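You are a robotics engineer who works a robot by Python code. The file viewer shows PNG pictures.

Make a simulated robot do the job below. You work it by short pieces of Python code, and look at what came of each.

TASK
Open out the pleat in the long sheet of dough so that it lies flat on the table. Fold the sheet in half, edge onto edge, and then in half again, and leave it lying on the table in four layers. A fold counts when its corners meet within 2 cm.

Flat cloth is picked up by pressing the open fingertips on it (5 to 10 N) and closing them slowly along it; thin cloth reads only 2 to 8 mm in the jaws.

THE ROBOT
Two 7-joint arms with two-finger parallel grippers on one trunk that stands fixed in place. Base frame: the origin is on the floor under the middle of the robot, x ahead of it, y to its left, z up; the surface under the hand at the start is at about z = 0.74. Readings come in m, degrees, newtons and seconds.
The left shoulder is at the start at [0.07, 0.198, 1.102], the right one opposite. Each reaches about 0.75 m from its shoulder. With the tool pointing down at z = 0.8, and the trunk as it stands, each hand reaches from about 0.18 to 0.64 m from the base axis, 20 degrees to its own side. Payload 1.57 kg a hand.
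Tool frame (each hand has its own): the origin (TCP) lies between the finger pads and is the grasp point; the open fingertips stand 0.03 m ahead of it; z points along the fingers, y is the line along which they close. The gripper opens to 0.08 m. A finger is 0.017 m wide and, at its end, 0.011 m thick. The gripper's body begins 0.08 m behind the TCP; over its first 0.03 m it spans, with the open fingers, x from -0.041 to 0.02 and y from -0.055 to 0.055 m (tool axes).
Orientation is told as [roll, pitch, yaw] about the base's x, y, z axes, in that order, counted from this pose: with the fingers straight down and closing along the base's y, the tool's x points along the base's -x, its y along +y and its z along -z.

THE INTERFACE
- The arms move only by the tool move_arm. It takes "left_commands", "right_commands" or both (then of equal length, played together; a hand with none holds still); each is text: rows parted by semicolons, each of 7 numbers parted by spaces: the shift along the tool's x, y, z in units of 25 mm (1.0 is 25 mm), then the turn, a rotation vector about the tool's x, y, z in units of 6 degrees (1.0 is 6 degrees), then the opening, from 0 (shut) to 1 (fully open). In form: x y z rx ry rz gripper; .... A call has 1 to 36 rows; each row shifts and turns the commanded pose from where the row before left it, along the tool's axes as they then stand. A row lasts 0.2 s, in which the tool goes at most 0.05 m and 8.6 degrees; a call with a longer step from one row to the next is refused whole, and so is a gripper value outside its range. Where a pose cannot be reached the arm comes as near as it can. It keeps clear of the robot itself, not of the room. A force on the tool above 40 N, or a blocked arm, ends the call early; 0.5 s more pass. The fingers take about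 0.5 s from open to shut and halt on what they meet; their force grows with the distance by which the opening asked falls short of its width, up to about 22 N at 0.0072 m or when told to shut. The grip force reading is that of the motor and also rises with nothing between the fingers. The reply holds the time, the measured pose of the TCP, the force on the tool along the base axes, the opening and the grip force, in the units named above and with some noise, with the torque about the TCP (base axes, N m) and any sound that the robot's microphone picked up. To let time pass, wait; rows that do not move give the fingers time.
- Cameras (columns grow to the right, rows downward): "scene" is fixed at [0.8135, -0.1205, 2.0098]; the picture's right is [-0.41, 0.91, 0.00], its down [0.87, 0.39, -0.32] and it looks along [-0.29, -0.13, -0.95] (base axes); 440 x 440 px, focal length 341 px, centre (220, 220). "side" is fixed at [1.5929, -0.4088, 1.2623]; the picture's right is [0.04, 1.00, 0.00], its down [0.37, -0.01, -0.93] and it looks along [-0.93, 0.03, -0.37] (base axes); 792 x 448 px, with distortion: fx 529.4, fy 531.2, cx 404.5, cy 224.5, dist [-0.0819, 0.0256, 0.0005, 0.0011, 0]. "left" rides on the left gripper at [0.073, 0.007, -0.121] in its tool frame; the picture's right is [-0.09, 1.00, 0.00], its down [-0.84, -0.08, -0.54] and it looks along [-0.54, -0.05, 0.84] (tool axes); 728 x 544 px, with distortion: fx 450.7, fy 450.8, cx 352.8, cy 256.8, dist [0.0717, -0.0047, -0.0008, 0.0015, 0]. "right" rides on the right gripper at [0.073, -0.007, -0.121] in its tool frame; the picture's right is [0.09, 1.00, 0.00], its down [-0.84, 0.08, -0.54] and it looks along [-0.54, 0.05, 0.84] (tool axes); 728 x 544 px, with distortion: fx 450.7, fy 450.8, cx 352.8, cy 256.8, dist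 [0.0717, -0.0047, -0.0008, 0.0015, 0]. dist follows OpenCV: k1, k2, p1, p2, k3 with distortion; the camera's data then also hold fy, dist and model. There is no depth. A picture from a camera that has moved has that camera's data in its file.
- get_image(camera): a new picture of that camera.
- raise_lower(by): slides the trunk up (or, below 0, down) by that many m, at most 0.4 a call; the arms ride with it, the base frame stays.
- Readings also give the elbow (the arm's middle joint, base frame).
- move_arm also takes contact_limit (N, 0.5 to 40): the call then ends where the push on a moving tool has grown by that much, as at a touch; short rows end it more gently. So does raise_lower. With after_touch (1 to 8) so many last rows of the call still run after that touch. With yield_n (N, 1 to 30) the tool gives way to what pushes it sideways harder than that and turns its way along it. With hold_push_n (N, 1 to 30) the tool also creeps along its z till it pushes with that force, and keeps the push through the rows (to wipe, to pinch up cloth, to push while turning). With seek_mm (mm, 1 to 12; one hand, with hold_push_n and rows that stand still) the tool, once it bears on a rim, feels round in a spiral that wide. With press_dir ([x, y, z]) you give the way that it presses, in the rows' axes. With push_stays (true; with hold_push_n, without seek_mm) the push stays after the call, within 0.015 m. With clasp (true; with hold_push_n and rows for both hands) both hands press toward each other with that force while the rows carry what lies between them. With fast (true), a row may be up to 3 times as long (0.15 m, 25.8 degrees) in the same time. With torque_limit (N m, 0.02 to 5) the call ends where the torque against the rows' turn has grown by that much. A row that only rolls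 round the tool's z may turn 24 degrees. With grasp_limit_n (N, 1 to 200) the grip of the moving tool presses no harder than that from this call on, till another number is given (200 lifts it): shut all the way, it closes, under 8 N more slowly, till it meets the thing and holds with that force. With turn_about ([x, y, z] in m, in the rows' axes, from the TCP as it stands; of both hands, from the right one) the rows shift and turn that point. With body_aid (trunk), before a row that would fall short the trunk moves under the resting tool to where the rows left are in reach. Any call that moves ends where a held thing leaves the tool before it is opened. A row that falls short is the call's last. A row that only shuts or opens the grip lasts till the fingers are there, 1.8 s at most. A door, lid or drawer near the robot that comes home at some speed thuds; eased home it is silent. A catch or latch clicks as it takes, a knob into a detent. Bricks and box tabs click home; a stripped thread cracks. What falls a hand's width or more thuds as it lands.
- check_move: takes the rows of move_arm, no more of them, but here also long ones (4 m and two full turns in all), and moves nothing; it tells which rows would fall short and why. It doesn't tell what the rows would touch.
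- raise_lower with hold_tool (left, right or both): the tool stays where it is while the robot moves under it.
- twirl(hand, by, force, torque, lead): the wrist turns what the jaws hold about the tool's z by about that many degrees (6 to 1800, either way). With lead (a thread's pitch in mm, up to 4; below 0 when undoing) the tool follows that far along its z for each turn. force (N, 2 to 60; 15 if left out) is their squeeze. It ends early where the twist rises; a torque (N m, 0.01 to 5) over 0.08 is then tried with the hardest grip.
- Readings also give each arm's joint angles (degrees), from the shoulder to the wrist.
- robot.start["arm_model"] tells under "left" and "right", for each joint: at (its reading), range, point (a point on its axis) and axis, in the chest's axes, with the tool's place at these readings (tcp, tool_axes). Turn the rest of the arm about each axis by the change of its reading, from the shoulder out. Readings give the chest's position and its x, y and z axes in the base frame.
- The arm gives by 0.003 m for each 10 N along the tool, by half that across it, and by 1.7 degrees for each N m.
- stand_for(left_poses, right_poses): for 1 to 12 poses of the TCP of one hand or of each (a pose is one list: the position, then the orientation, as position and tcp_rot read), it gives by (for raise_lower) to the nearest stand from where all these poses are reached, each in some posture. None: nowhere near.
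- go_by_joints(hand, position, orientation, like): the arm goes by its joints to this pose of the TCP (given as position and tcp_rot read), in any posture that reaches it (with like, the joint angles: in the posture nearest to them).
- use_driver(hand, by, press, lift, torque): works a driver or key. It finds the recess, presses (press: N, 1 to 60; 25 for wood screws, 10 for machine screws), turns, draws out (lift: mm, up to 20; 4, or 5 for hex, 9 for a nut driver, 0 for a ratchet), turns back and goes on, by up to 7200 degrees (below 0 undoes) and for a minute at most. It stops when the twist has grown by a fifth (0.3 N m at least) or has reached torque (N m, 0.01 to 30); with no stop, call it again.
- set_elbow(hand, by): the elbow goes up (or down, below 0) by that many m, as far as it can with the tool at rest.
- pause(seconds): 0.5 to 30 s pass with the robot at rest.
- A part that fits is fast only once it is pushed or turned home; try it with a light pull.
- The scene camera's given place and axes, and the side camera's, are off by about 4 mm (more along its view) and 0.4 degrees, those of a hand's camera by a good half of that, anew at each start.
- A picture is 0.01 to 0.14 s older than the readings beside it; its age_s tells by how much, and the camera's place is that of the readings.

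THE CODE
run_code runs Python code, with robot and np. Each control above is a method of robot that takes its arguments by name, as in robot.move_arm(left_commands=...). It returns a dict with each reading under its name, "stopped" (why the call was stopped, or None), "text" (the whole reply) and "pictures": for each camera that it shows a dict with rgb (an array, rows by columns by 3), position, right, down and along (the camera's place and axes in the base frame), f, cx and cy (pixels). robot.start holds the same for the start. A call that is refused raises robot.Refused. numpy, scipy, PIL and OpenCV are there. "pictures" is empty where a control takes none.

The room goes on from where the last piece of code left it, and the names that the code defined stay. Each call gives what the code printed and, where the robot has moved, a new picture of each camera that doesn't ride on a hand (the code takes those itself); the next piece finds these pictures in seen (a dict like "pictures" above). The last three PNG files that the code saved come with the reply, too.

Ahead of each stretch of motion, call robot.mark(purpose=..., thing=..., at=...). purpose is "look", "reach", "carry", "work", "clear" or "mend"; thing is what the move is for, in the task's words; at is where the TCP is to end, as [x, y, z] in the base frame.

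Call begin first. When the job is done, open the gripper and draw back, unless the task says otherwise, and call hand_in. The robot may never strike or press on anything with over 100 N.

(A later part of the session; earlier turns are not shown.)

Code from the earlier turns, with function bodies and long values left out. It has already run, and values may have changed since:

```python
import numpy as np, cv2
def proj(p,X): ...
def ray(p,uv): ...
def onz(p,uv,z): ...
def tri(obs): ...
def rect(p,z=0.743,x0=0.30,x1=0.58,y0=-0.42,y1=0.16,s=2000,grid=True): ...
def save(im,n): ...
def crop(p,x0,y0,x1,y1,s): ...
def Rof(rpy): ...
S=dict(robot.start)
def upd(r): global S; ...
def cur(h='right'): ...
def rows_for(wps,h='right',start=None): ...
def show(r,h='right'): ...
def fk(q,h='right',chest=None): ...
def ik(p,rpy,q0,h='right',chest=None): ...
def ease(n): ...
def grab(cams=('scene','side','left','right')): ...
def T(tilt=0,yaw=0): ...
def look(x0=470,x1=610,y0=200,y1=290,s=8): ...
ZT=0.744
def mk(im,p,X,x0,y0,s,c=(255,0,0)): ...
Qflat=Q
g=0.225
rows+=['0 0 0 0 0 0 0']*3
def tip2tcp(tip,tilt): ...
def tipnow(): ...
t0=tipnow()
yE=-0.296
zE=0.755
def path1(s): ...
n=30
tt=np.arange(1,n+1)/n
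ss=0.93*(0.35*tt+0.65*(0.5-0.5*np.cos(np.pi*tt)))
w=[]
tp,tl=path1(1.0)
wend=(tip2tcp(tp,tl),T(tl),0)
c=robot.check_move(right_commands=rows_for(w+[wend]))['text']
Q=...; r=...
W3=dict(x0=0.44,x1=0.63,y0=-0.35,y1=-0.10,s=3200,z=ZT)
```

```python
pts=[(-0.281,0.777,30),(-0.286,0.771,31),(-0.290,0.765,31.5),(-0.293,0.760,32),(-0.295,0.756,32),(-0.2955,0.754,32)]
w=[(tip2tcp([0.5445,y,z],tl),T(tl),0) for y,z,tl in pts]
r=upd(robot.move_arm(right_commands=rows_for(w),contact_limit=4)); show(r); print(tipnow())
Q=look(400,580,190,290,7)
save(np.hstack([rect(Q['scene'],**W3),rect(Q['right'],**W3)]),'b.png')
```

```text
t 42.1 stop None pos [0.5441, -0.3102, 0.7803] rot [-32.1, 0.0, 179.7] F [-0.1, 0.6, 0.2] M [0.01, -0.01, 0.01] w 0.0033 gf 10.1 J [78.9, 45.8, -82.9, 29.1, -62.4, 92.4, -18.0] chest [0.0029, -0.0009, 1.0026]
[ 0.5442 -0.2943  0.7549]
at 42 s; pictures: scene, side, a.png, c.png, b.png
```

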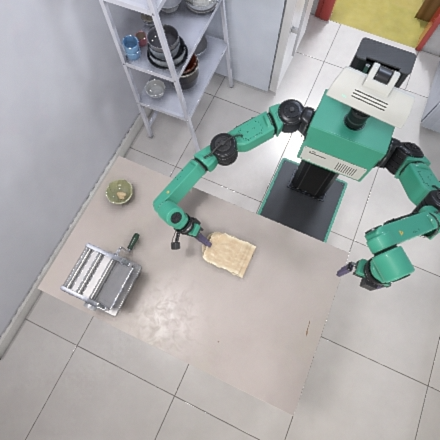

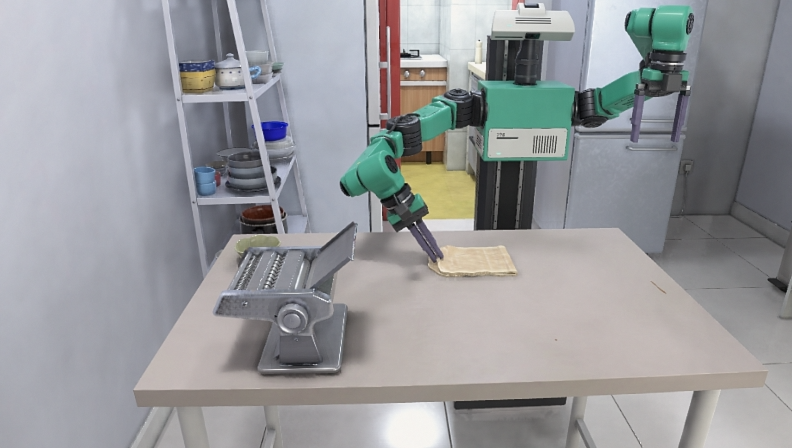

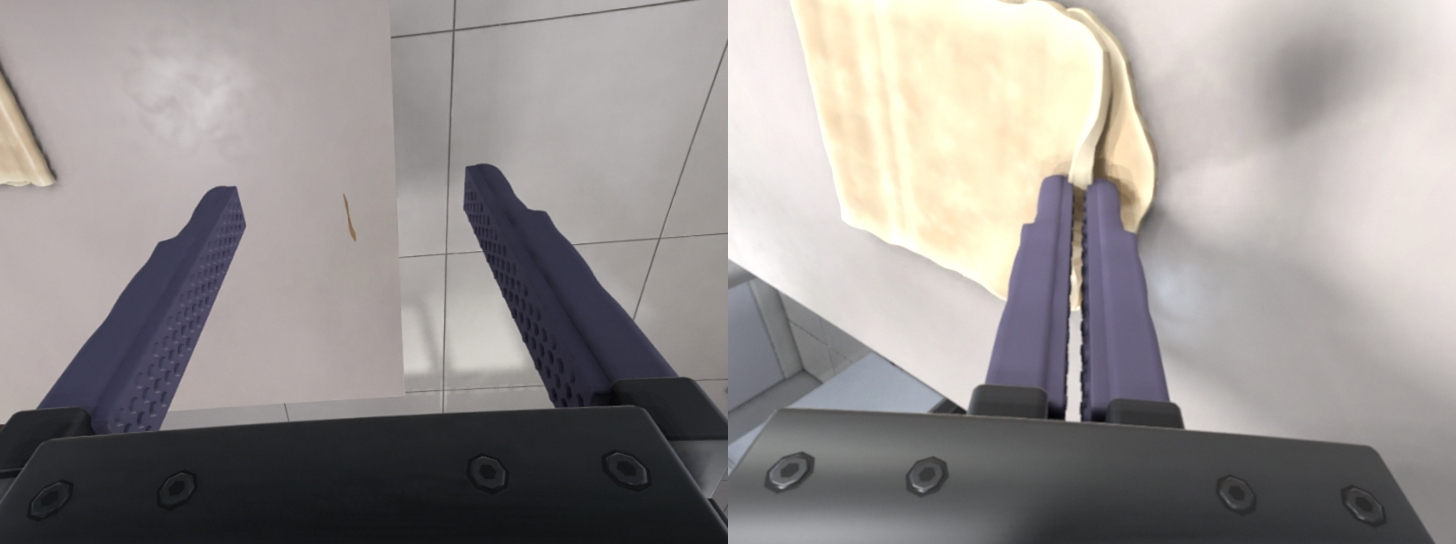

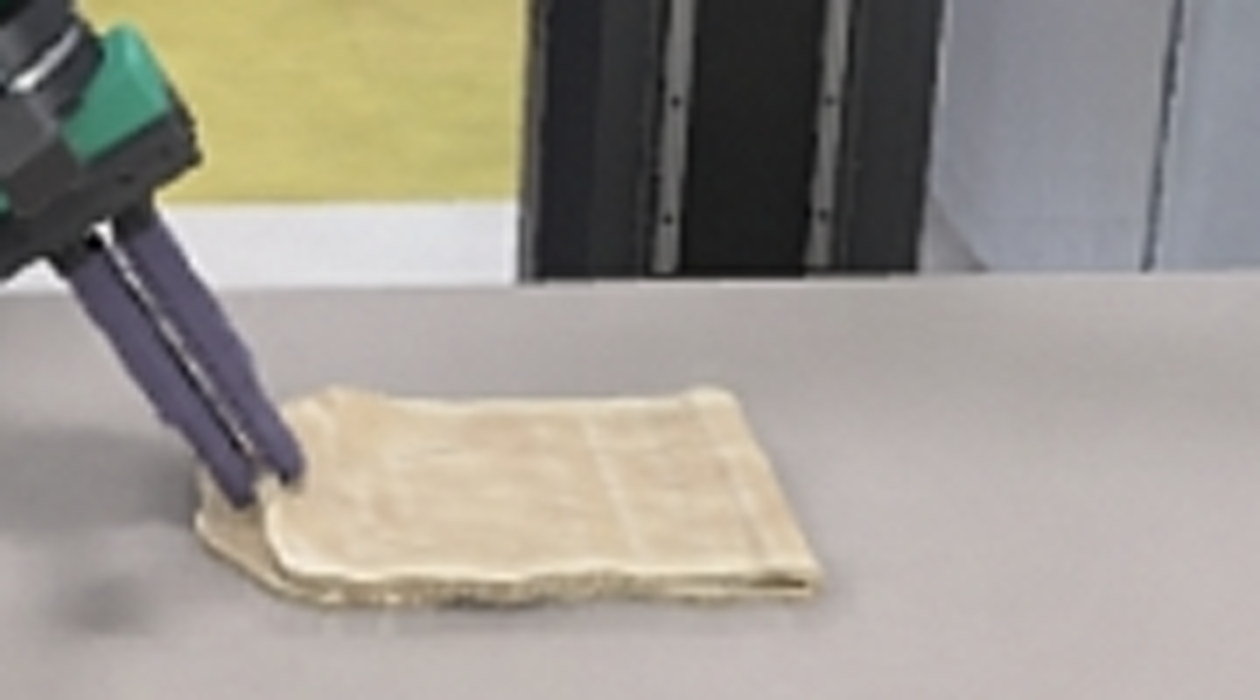

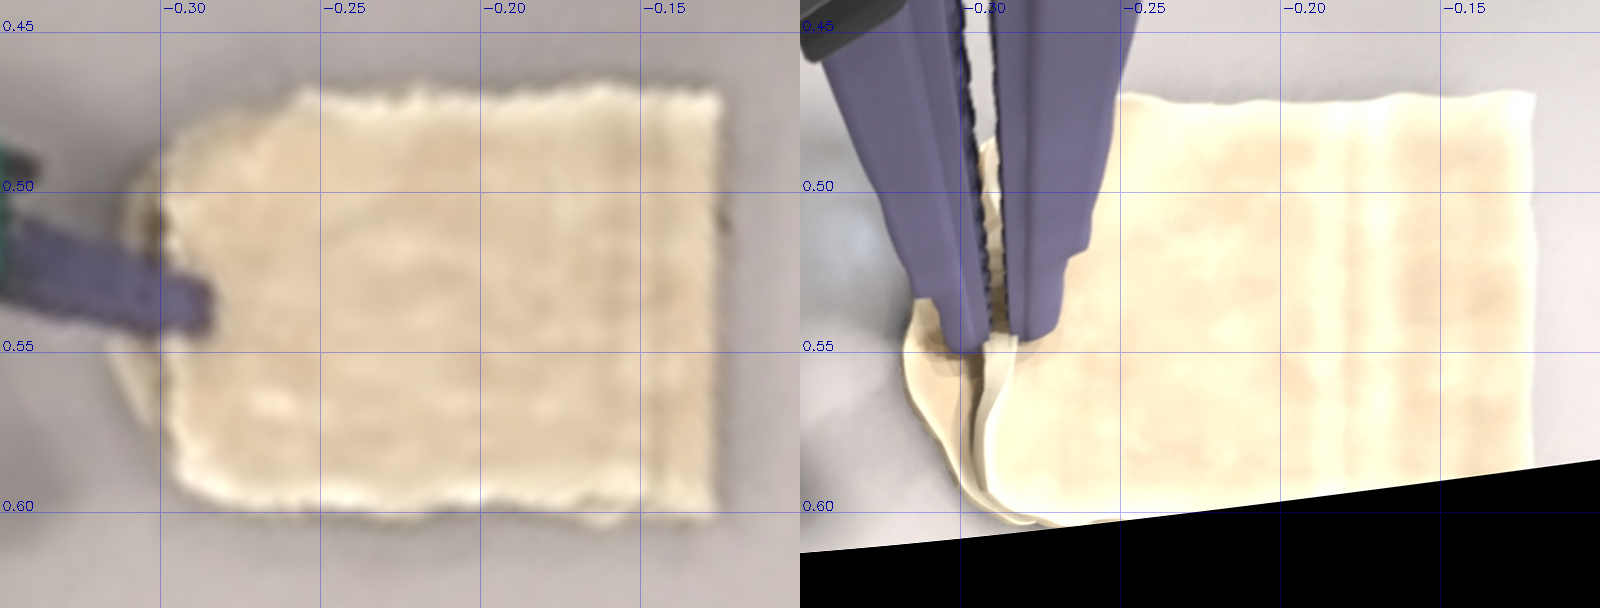

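```python
def outer2tcp(tip,tilt,wd):
    R=Rof(T(tilt)); # tool -y is the base +y side (outer finger)
    return np.array(tip)-0.03*R[:,2]+R[:,1]*wd/2
robot.mark(purpose='clear',thing='edge of the sheet of dough',at=[0.544,-0.305,0.784])
pts=[(-0.2915,0.7575,30,0.10),(-0.2905,0.7575,25,0.16),(-0.290,0.757,19,0.21),(-0.290,0.756,13,0.25),(-0.290,0.755,7,0.25),(-0.290,0.754,3,0.25)]
w=[(outer2tcp([0.5442,y,z],tl,g*0.08),T(tl),g) for y,z,tl,g in pts]
r=upd(robot.move_arm(right_commands=rows_for(w))); show(r); print(tipnow())
Q=look(400,580,190,290,7)
save(np.hstack([rect(Q['scene'],**W3),rect(Q['right'],**W3)]),'b.png')
```

```text
t 43.8 stop None pos [0.5457, -0.3014, 0.7837] rot [-2.5, 0.1, -179.9] F [0.3, -0.1, -1.0] M [0.02, -0.01, 0.01] w 0.0201 gf 0.2 J [90.3, 47.1, -93.1, 52.0, -85.6, 87.5, 4.6] chest [0.0028, -0.0009, 1.0026]
[ 0.5458 -0.3001  0.7537]
at 44 s; pictures: scene, side, a.png, c.png, b.png
```

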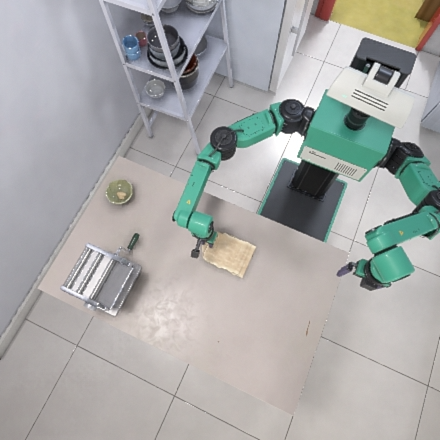

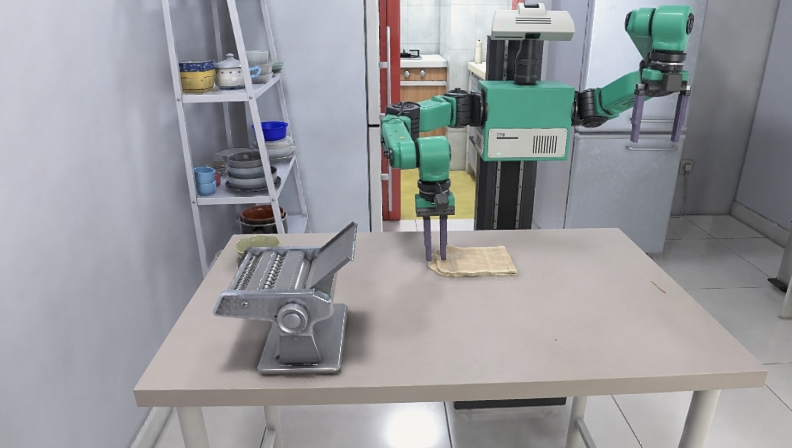

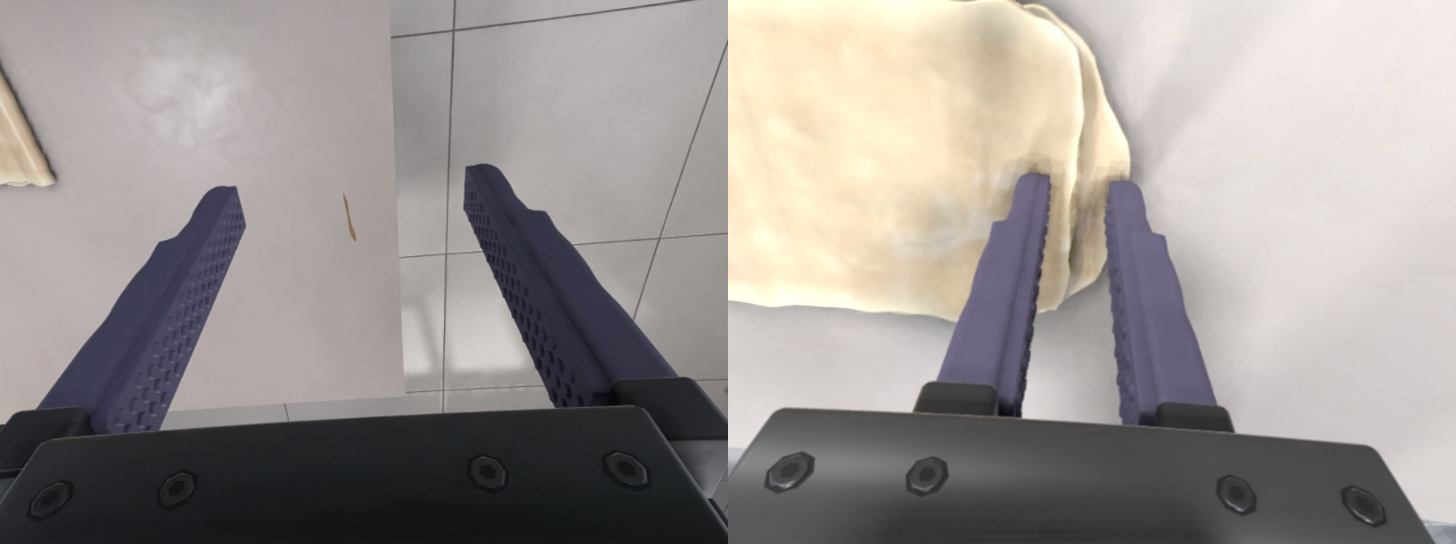

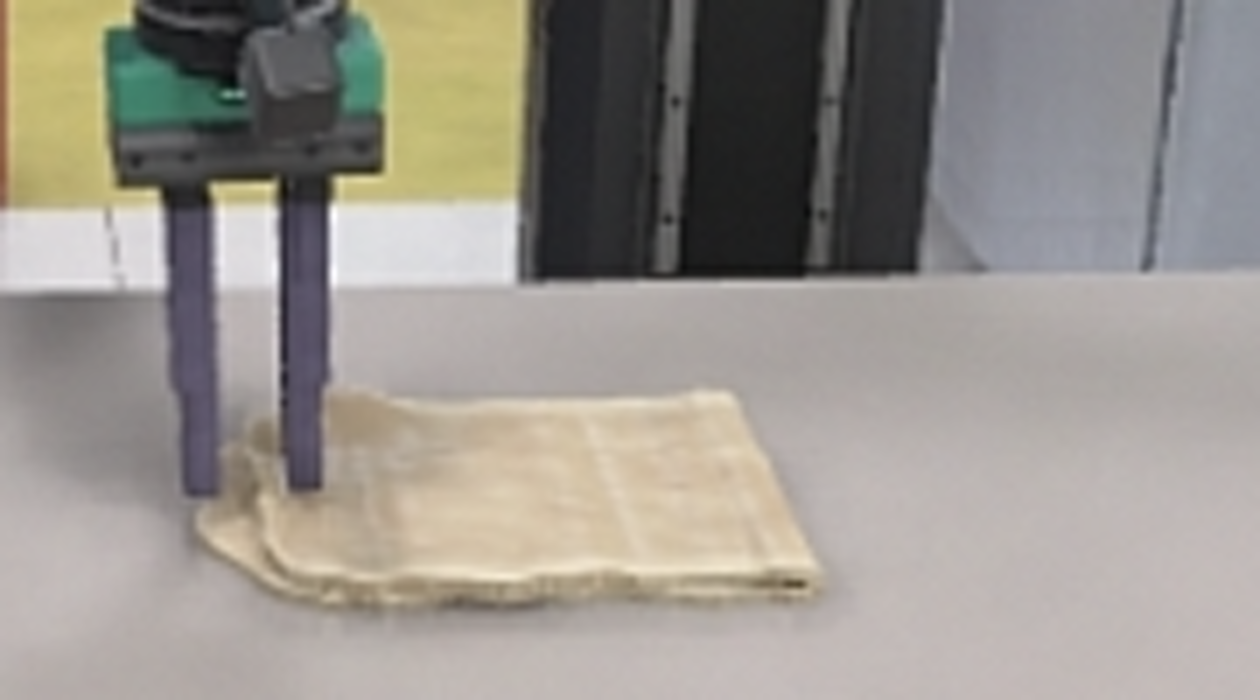

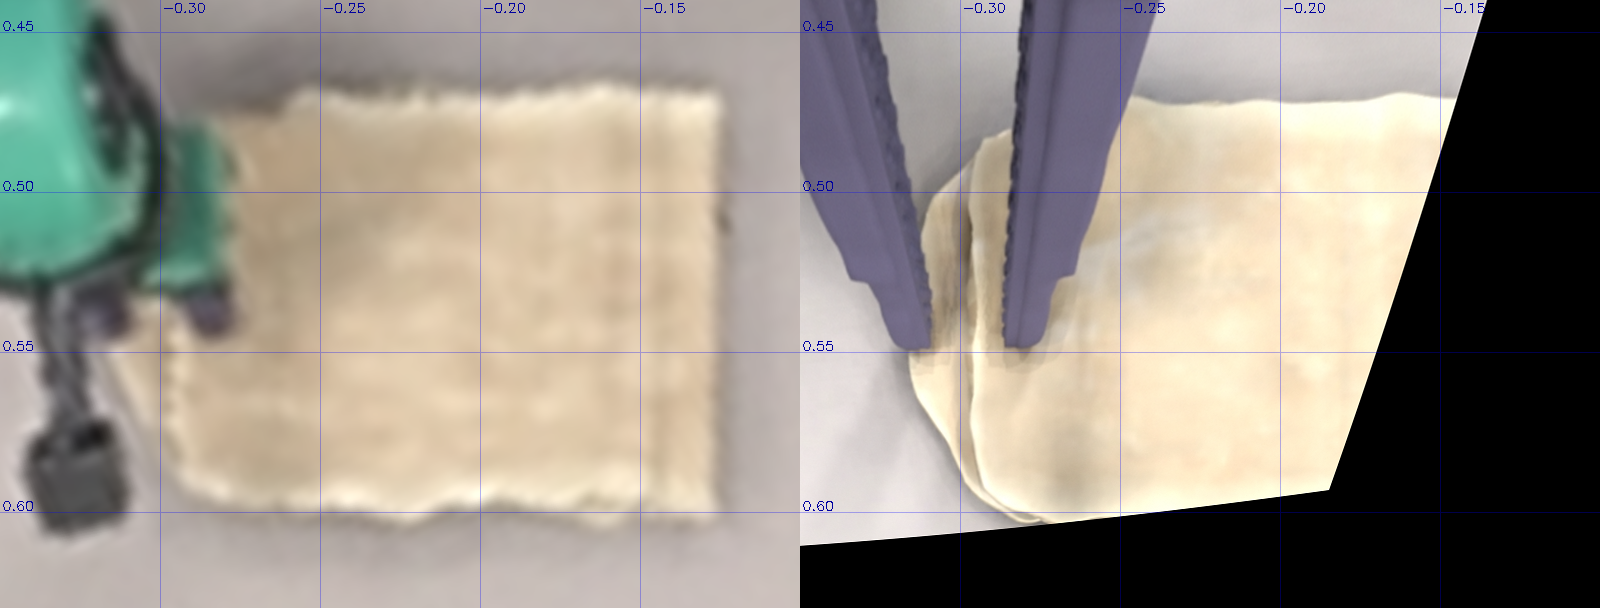

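```python
robot.mark(purpose='look',thing='lower corner of the sheet of dough',at=[0.477,-0.3235,0.773])
g=0.25
w=[([0.545,-0.301,0.790],T(2),g),([0.538,-0.304,0.795],T(1),g),([0.522,-0.311,0.797],T(),g),([0.503,-0.318,0.795],T(),g),([0.487,-0.322,0.790],T(),g),([0.479,-0.3235,0.784],T(),g),([0.477,-0.3235,0.780],T(),g)]
r=upd(robot.move_arm(right_commands=rows_for(w))); show(r)
w=[([0.477,-0.3235,z],T(),g) for z in np.arange(0.778,0.765,-0.0015)]
r=upd(robot.move_arm(right_commands=rows_for(w),contact_limit=3.0)); show(r)
Q=look(400,580,190,290,7)
save(np.hstack([rect(Q['scene'],**W3),rect(Q['right'],**W3)]),'b.png')
```

```text
t 45.4 stop None pos [0.4767, -0.3227, 0.7795] rot [-0.4, -0.2, -179.9] F [0.3, 0.5, -0.4] M [-0.01, 0.03, 0.03] w 0.0201 gf 0.0 J [91.0, 64.9, -93.6, 77.1, -88.7, 87.4, 12.1] chest [0.0027, -0.001, 1.0025]
t 47.6 stop stopped in row 8 (right hand): the force on the tool changed by as much as was asked; the commanded pose now lies on the row's line, as far along as the tool got pos [0.4753, -0.3233, 0.7699] rot [0.0, -0.1, -179.9] F [-1.2, -0.4, 0.1] M [-0.03, -0.04, 0.02] w 0.0201 gf 0.1 J [90.1, 64.6, -94.9, 76.9, -88.9, 85.2, 12.2] chest [0.0035, -0.0012, 1.007]
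at 48 s; pictures: scene, side, a.png, c.png, b.png
```

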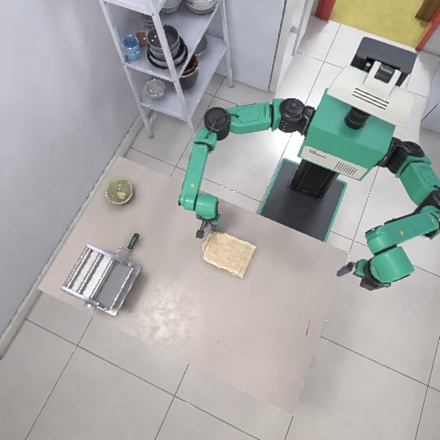

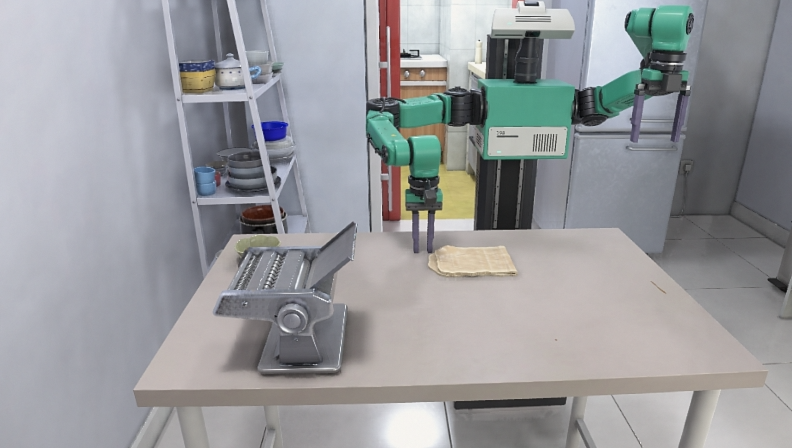

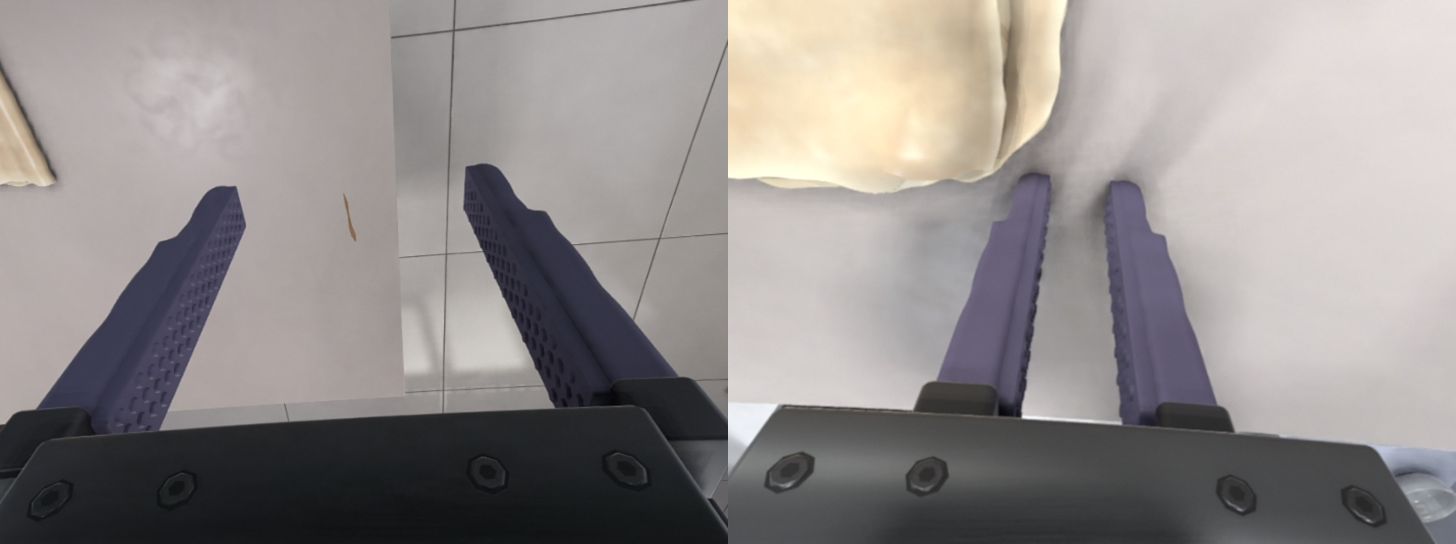

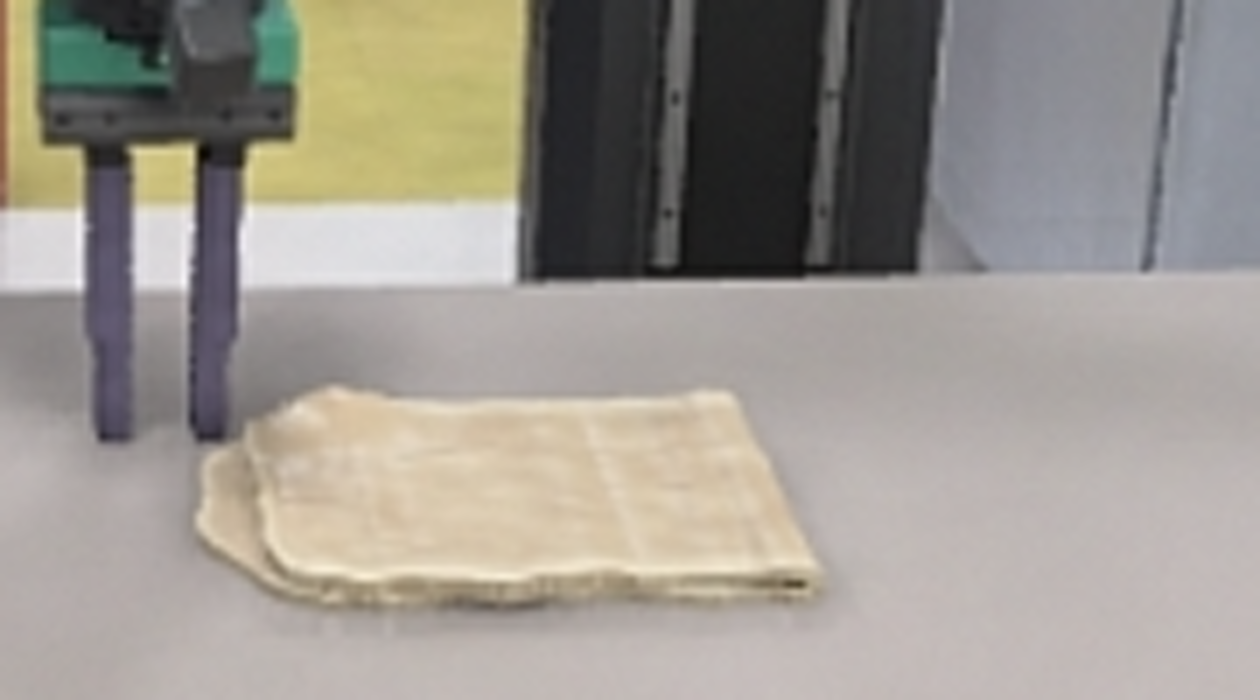

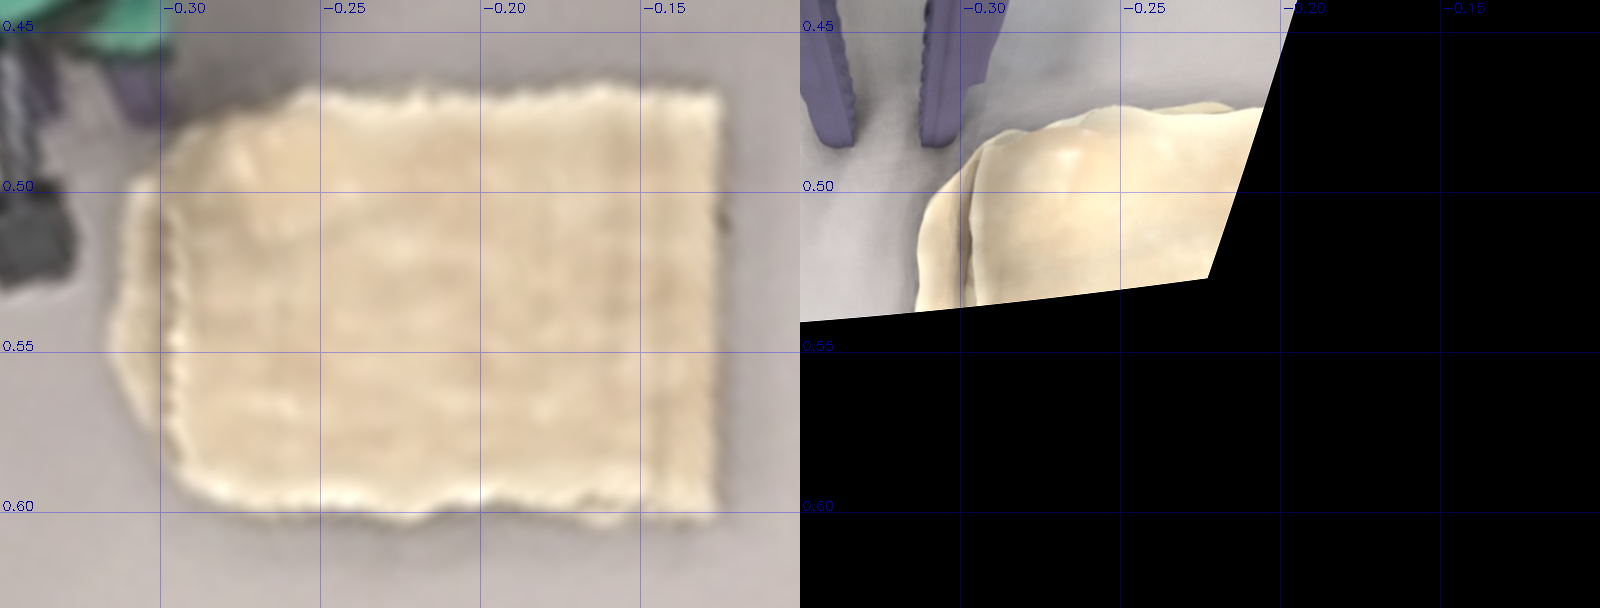

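```python
Q1=Q
def inner2tcp(tip,tilt,wd):
    R=Rof(T(tilt))
    return np.array(tip)-0.03*R[:,2]-R[:,1]*wd/2
def tips():
    p,R=cur(); wd=S['right_width']; c=p+0.03*R[:,2]
    return c+R[:,1]*wd/2, c-R[:,1]*wd/2
g=0.325
robot.mark(purpose='reach',thing='folded edge of the sheet of dough',at=[float(v) for v in inner2tcp([0.5385,-0.148,0.749],-13,0.026)])
p0,_=cur(); p1=inner2tcp([0.5385,-0.148,0.768],-13,0.026)
w=[(p0+[0,0,0.012],T(),0.25),(p0+[0.001,0.002,0.026],T(),0.25)]
pa=p0+[0.001,0.002,0.026]; n=11
for s in ease(n):
    q=pa+(p1-pa)*s; q[2]+=0.022*np.sin(np.pi*s)**0.8
    w.append((q,T(-13*s),0.25 if s<0.5 else g))
r=upd(robot.move_arm(right_commands=rows_for(w))); show(r); print(tips())
Q=look(460,560,220,290,12)
W4=dict(x0=0.45,x1=0.63,y0=-0.20,y1=-0.10,s=6000,z=0.746)
save(np.hstack([rect(Q['left'],**W4),rect(Q['right'],**W4)]),'b.png')
```

```text
t 50.6 stop None pos [0.5409, -0.1273, 0.795] rot [13.0, 0.2, 179.8] F [-0.2, 0.4, 0.1] M [-0.02, -0.01, 0.0] w 0.0262 gf 0.1 J [93.1, 20.6, -95.0, 53.8, -96.5, 95.3, 33.0] chest [0.0034, -0.0007, 1.0071]
(array([ 0.5409, -0.1468,  0.7687]), array([ 0.541 , -0.1213,  0.7628]))
at 51 s; pictures: scene, side, a.png, c.png, b.png
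```

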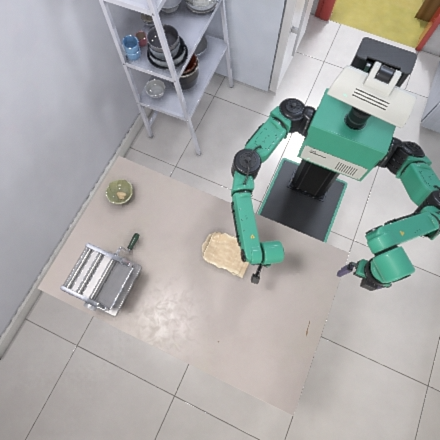

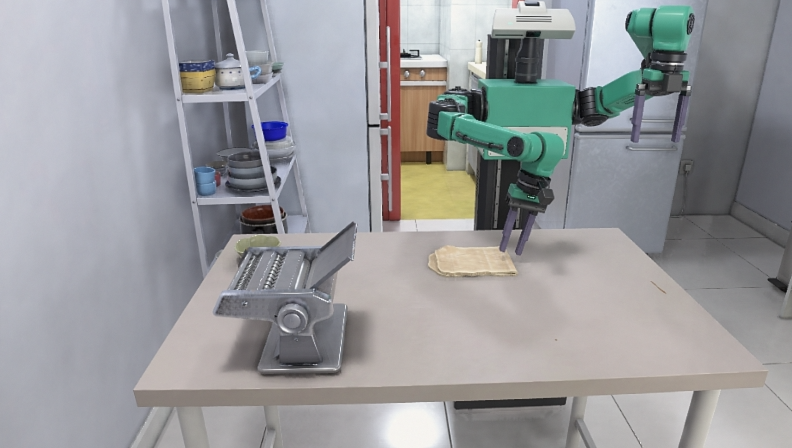

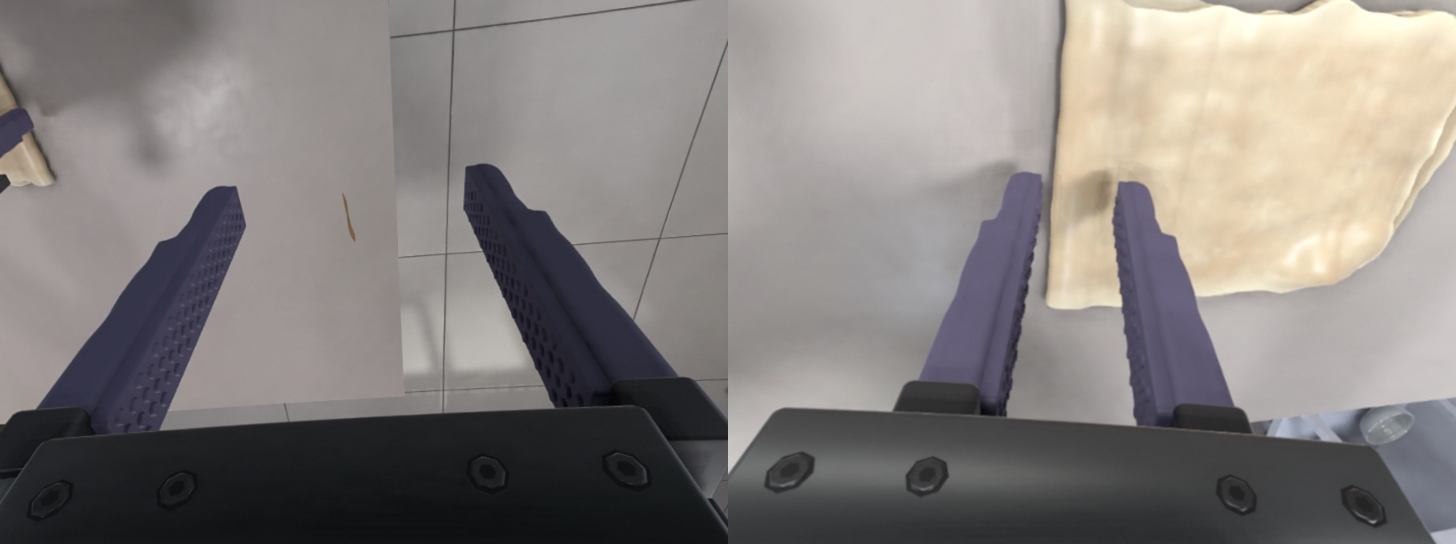

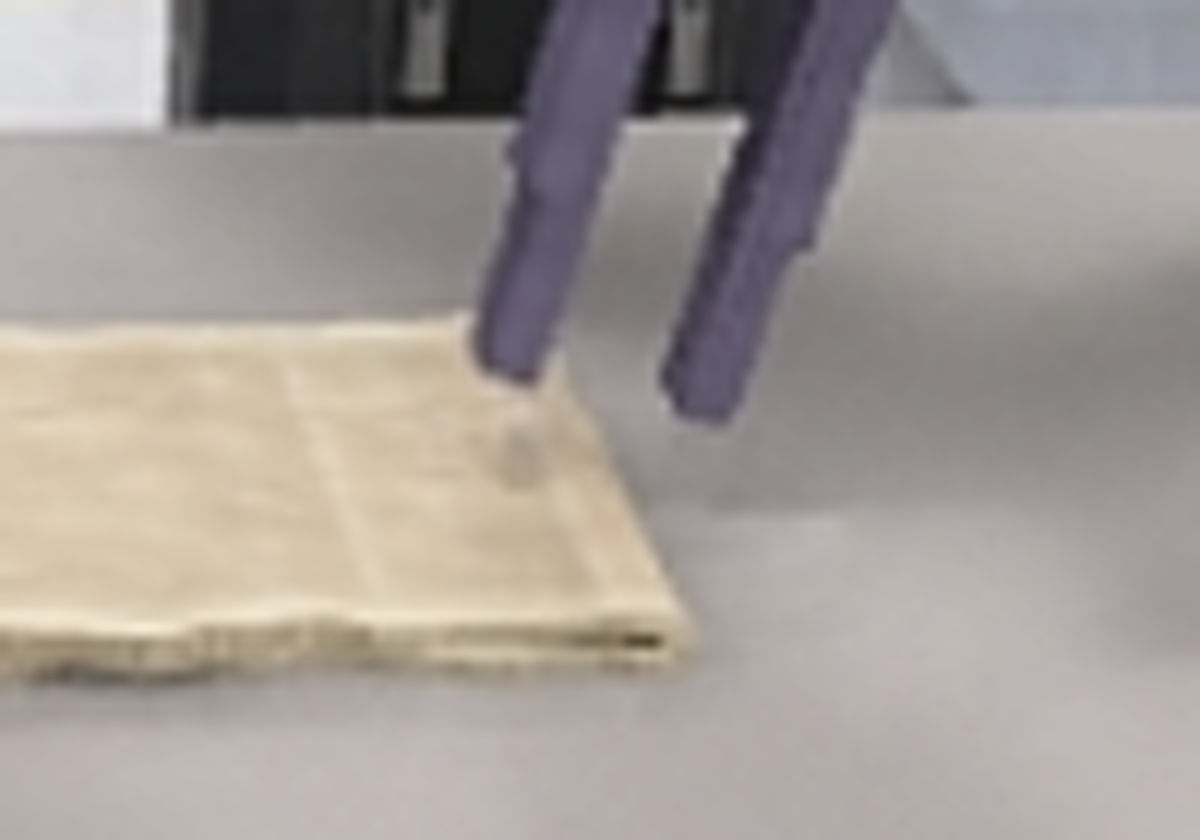

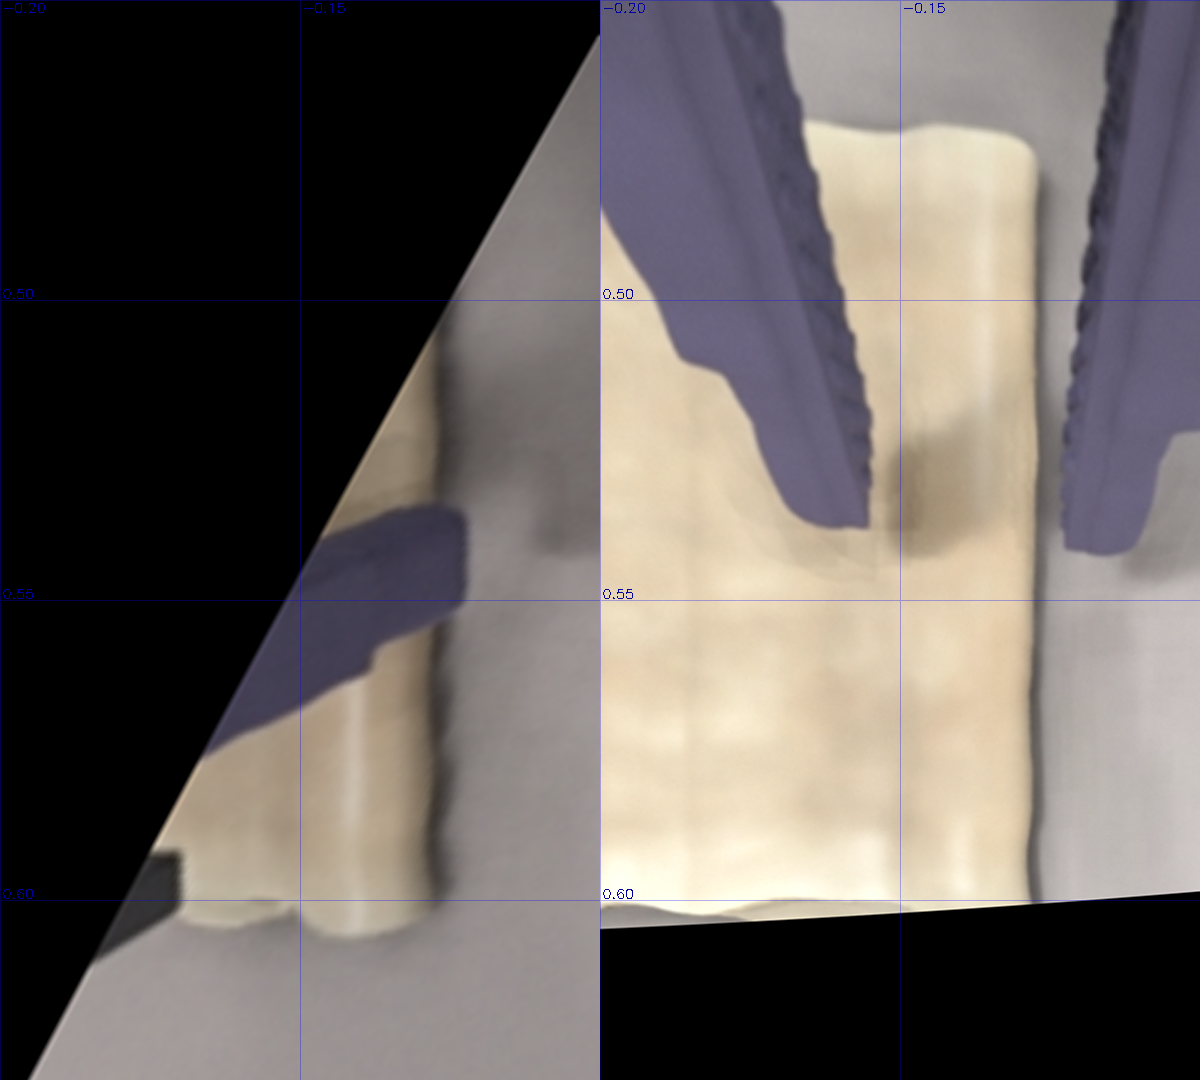

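```python
XG=0.5385; YI=-0.148
w=[(inner2tcp([XG,YI,z],-13,0.026),T(-13),g) for z in [0.763,0.758,0.755,0.753,0.751,0.7495,0.748,0.7465,0.745]]
r=upd(robot.move_arm(right_commands=rows_for(w),contact_limit=3.5)); show(r); print(tips())
Q=grab(['right']); i1=crop(Q['right'],270,30,470,330,3)
rows=['0 %.4f 0 0 0 0 %.4f'%(0.0015/0.025,0.286),'0 %.4f 0 0 0 0 %.4f'%(0.0015/0.025,0.247)]+['0 0 0 0 0 0 0.247']*2
r=upd(robot.move_arm(right_commands='; '.join(rows),hold_push_n=4)); show(r); print(tips())
Q=look(460,560,220,290,12)
save(np.hstack([i1,crop(Q['right'],270,30,470,330,3)]),'b.png')
```

```text
t 53.0 stop stopped in row 9 (right hand): the force on the tool changed by as much as was asked; the commanded pose now lies on the row's line, as far along as the tool got pos [0.5379, -0.1296, 0.7745] rot [13.1, 0.0, -179.8] F [-0.6, -0.2, 0.6] M [0.0, 0.0, 0.01] w 0.0262 gf 0.1 J [91.1, 21.1, -95.6, 54.7, -97.2, 93.2, 33.2] chest [0.0033, -0.0008, 1.007]
(array([ 0.538 , -0.1492,  0.7482]), array([ 0.5379, -0.1236,  0.7423]))
t 53.9 stop None pos [0.5378, -0.1318, 0.7733] rot [12.8, 0.1, -179.8] F [1.3, 1.4, 3.4] M [0.08, -0.06, -0.02] w 0.0192 gf 0.2 J [90.9, 21.7, -95.6, 54.9, -97.2, 93.0, 33.0] chest [0.003, -0.0004, 1.0071]
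(array([ 0.5379, -0.1478,  0.7462]), array([ 0.5378, -0.1291,  0.7419]))
at 54 s; pictures: scene, side, a.png, c.png, b.png
```

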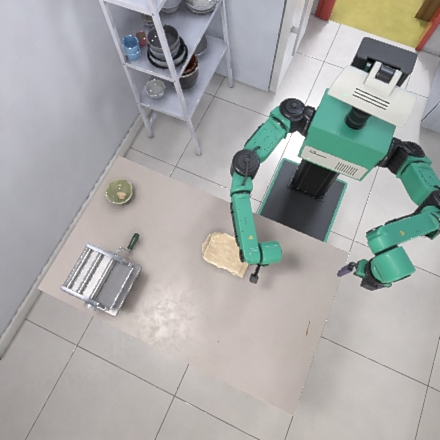

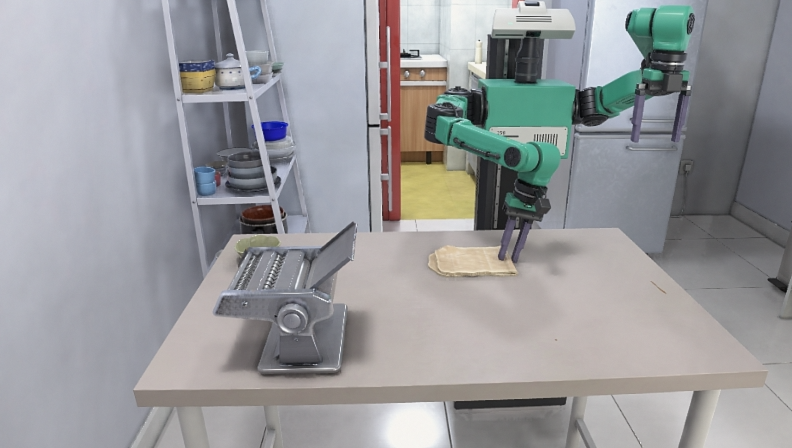

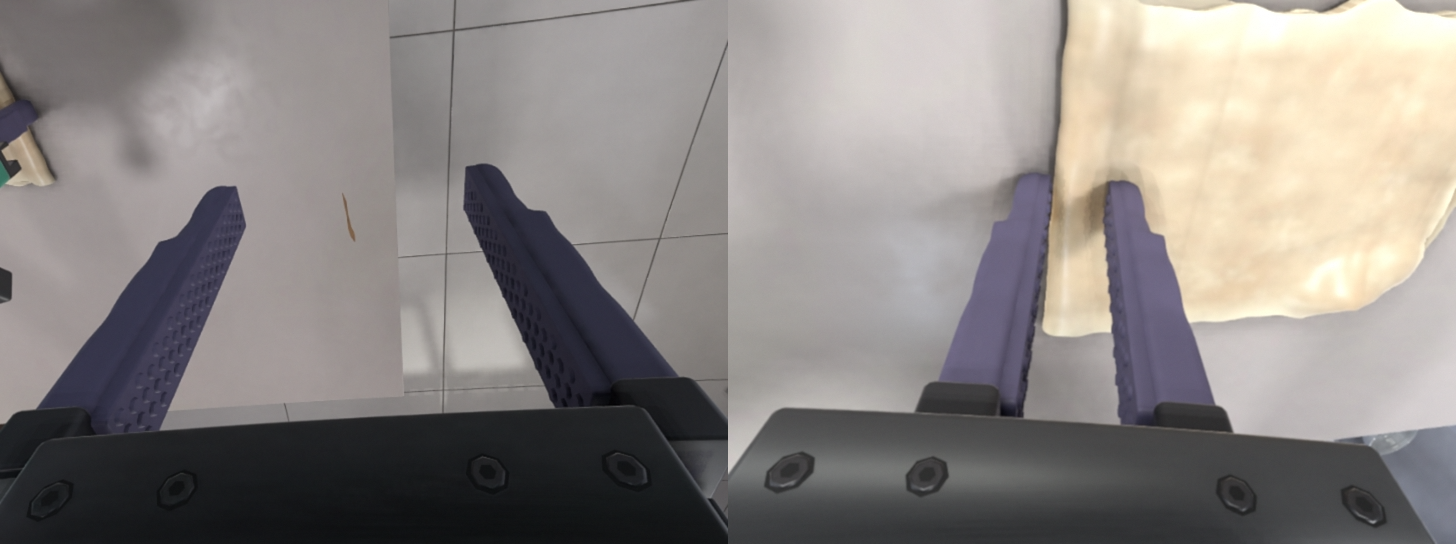

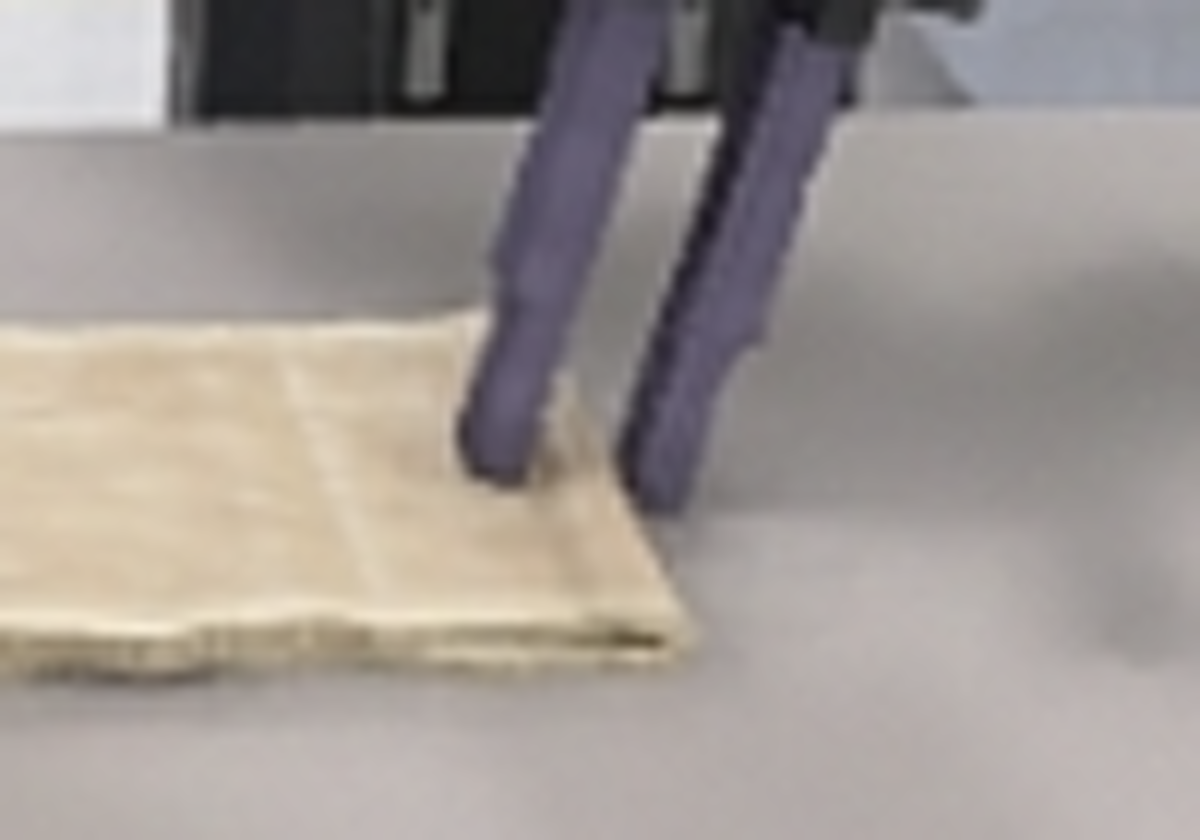

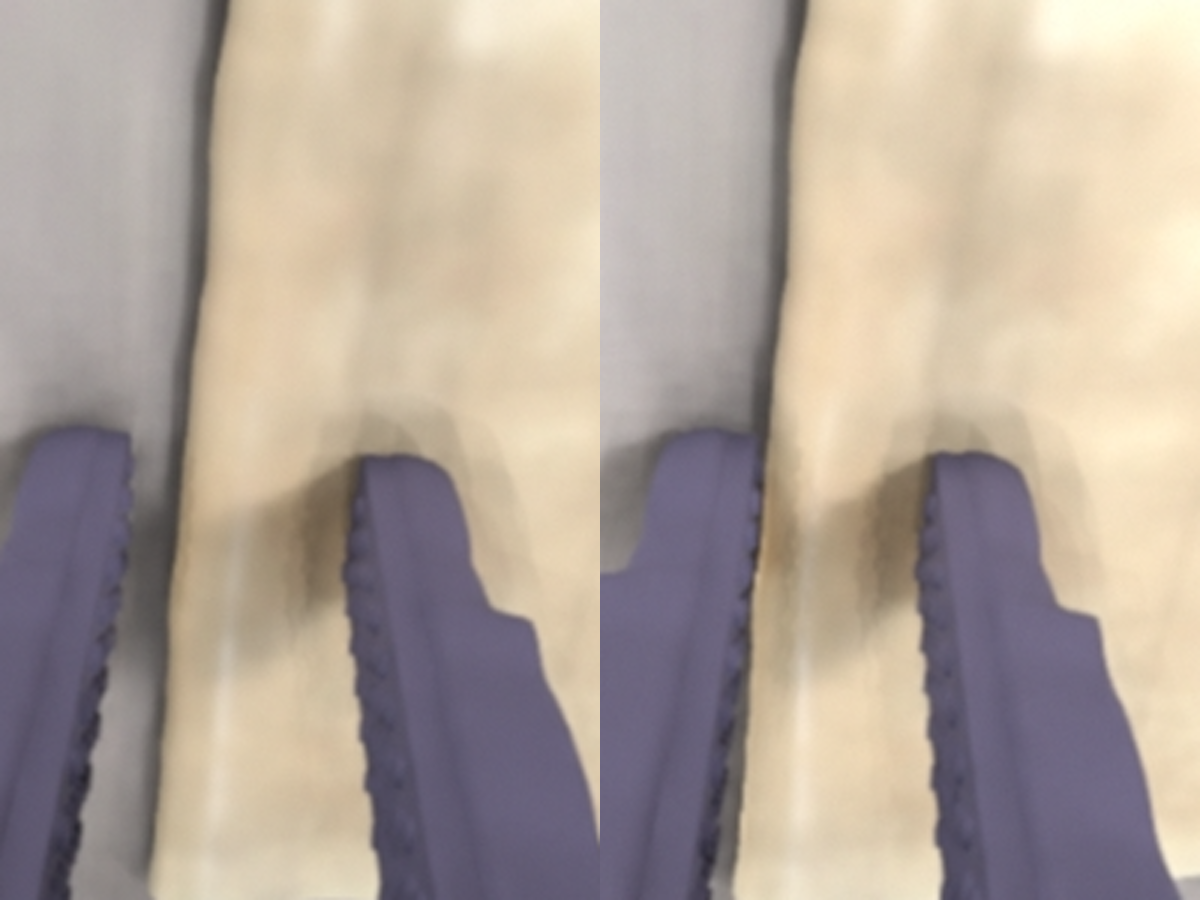

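```python
ti,to=tips(); g=0.207; wd=0.0161
w=[]
for k,tl in enumerate([-11.5,-9,-6,-3,0,3,6,9,12]):
    z=ti[2]+0.0035*(tl+13)/25
    wk=wd if k>0 else 0.0178
    w.append((inner2tcp([ti[0],ti[1],z],tl,wk),T(tl),g))
r=upd(robot.move_arm(right_commands=rows_for(w),hold_push_n=4)); show(r); print(tips())
Q=look(460,560,220,290,12)
save(np.hstack([crop(Q['right'],270,0,470,340,3)]),'b.png')
```

```text
t 56.1 stop None pos [0.538, -0.1483, 0.7786] rot [-11.5, 0.0, 179.9] F [-0.4, 0.6, 6.8] M [-0.06, 0.03, -0.01] w 0.0166 gf 0.1 J [83.7, 37.2, -85.4, 60.5, -84.2, 83.7, 22.6] chest [0.0025, 0.0012, 1.0074]
(array([ 0.538 , -0.1505,  0.7475]), array([ 0.538 , -0.1342,  0.7509]))
at 56 s; pictures: scene, side, a.png, c.png, b.png
```

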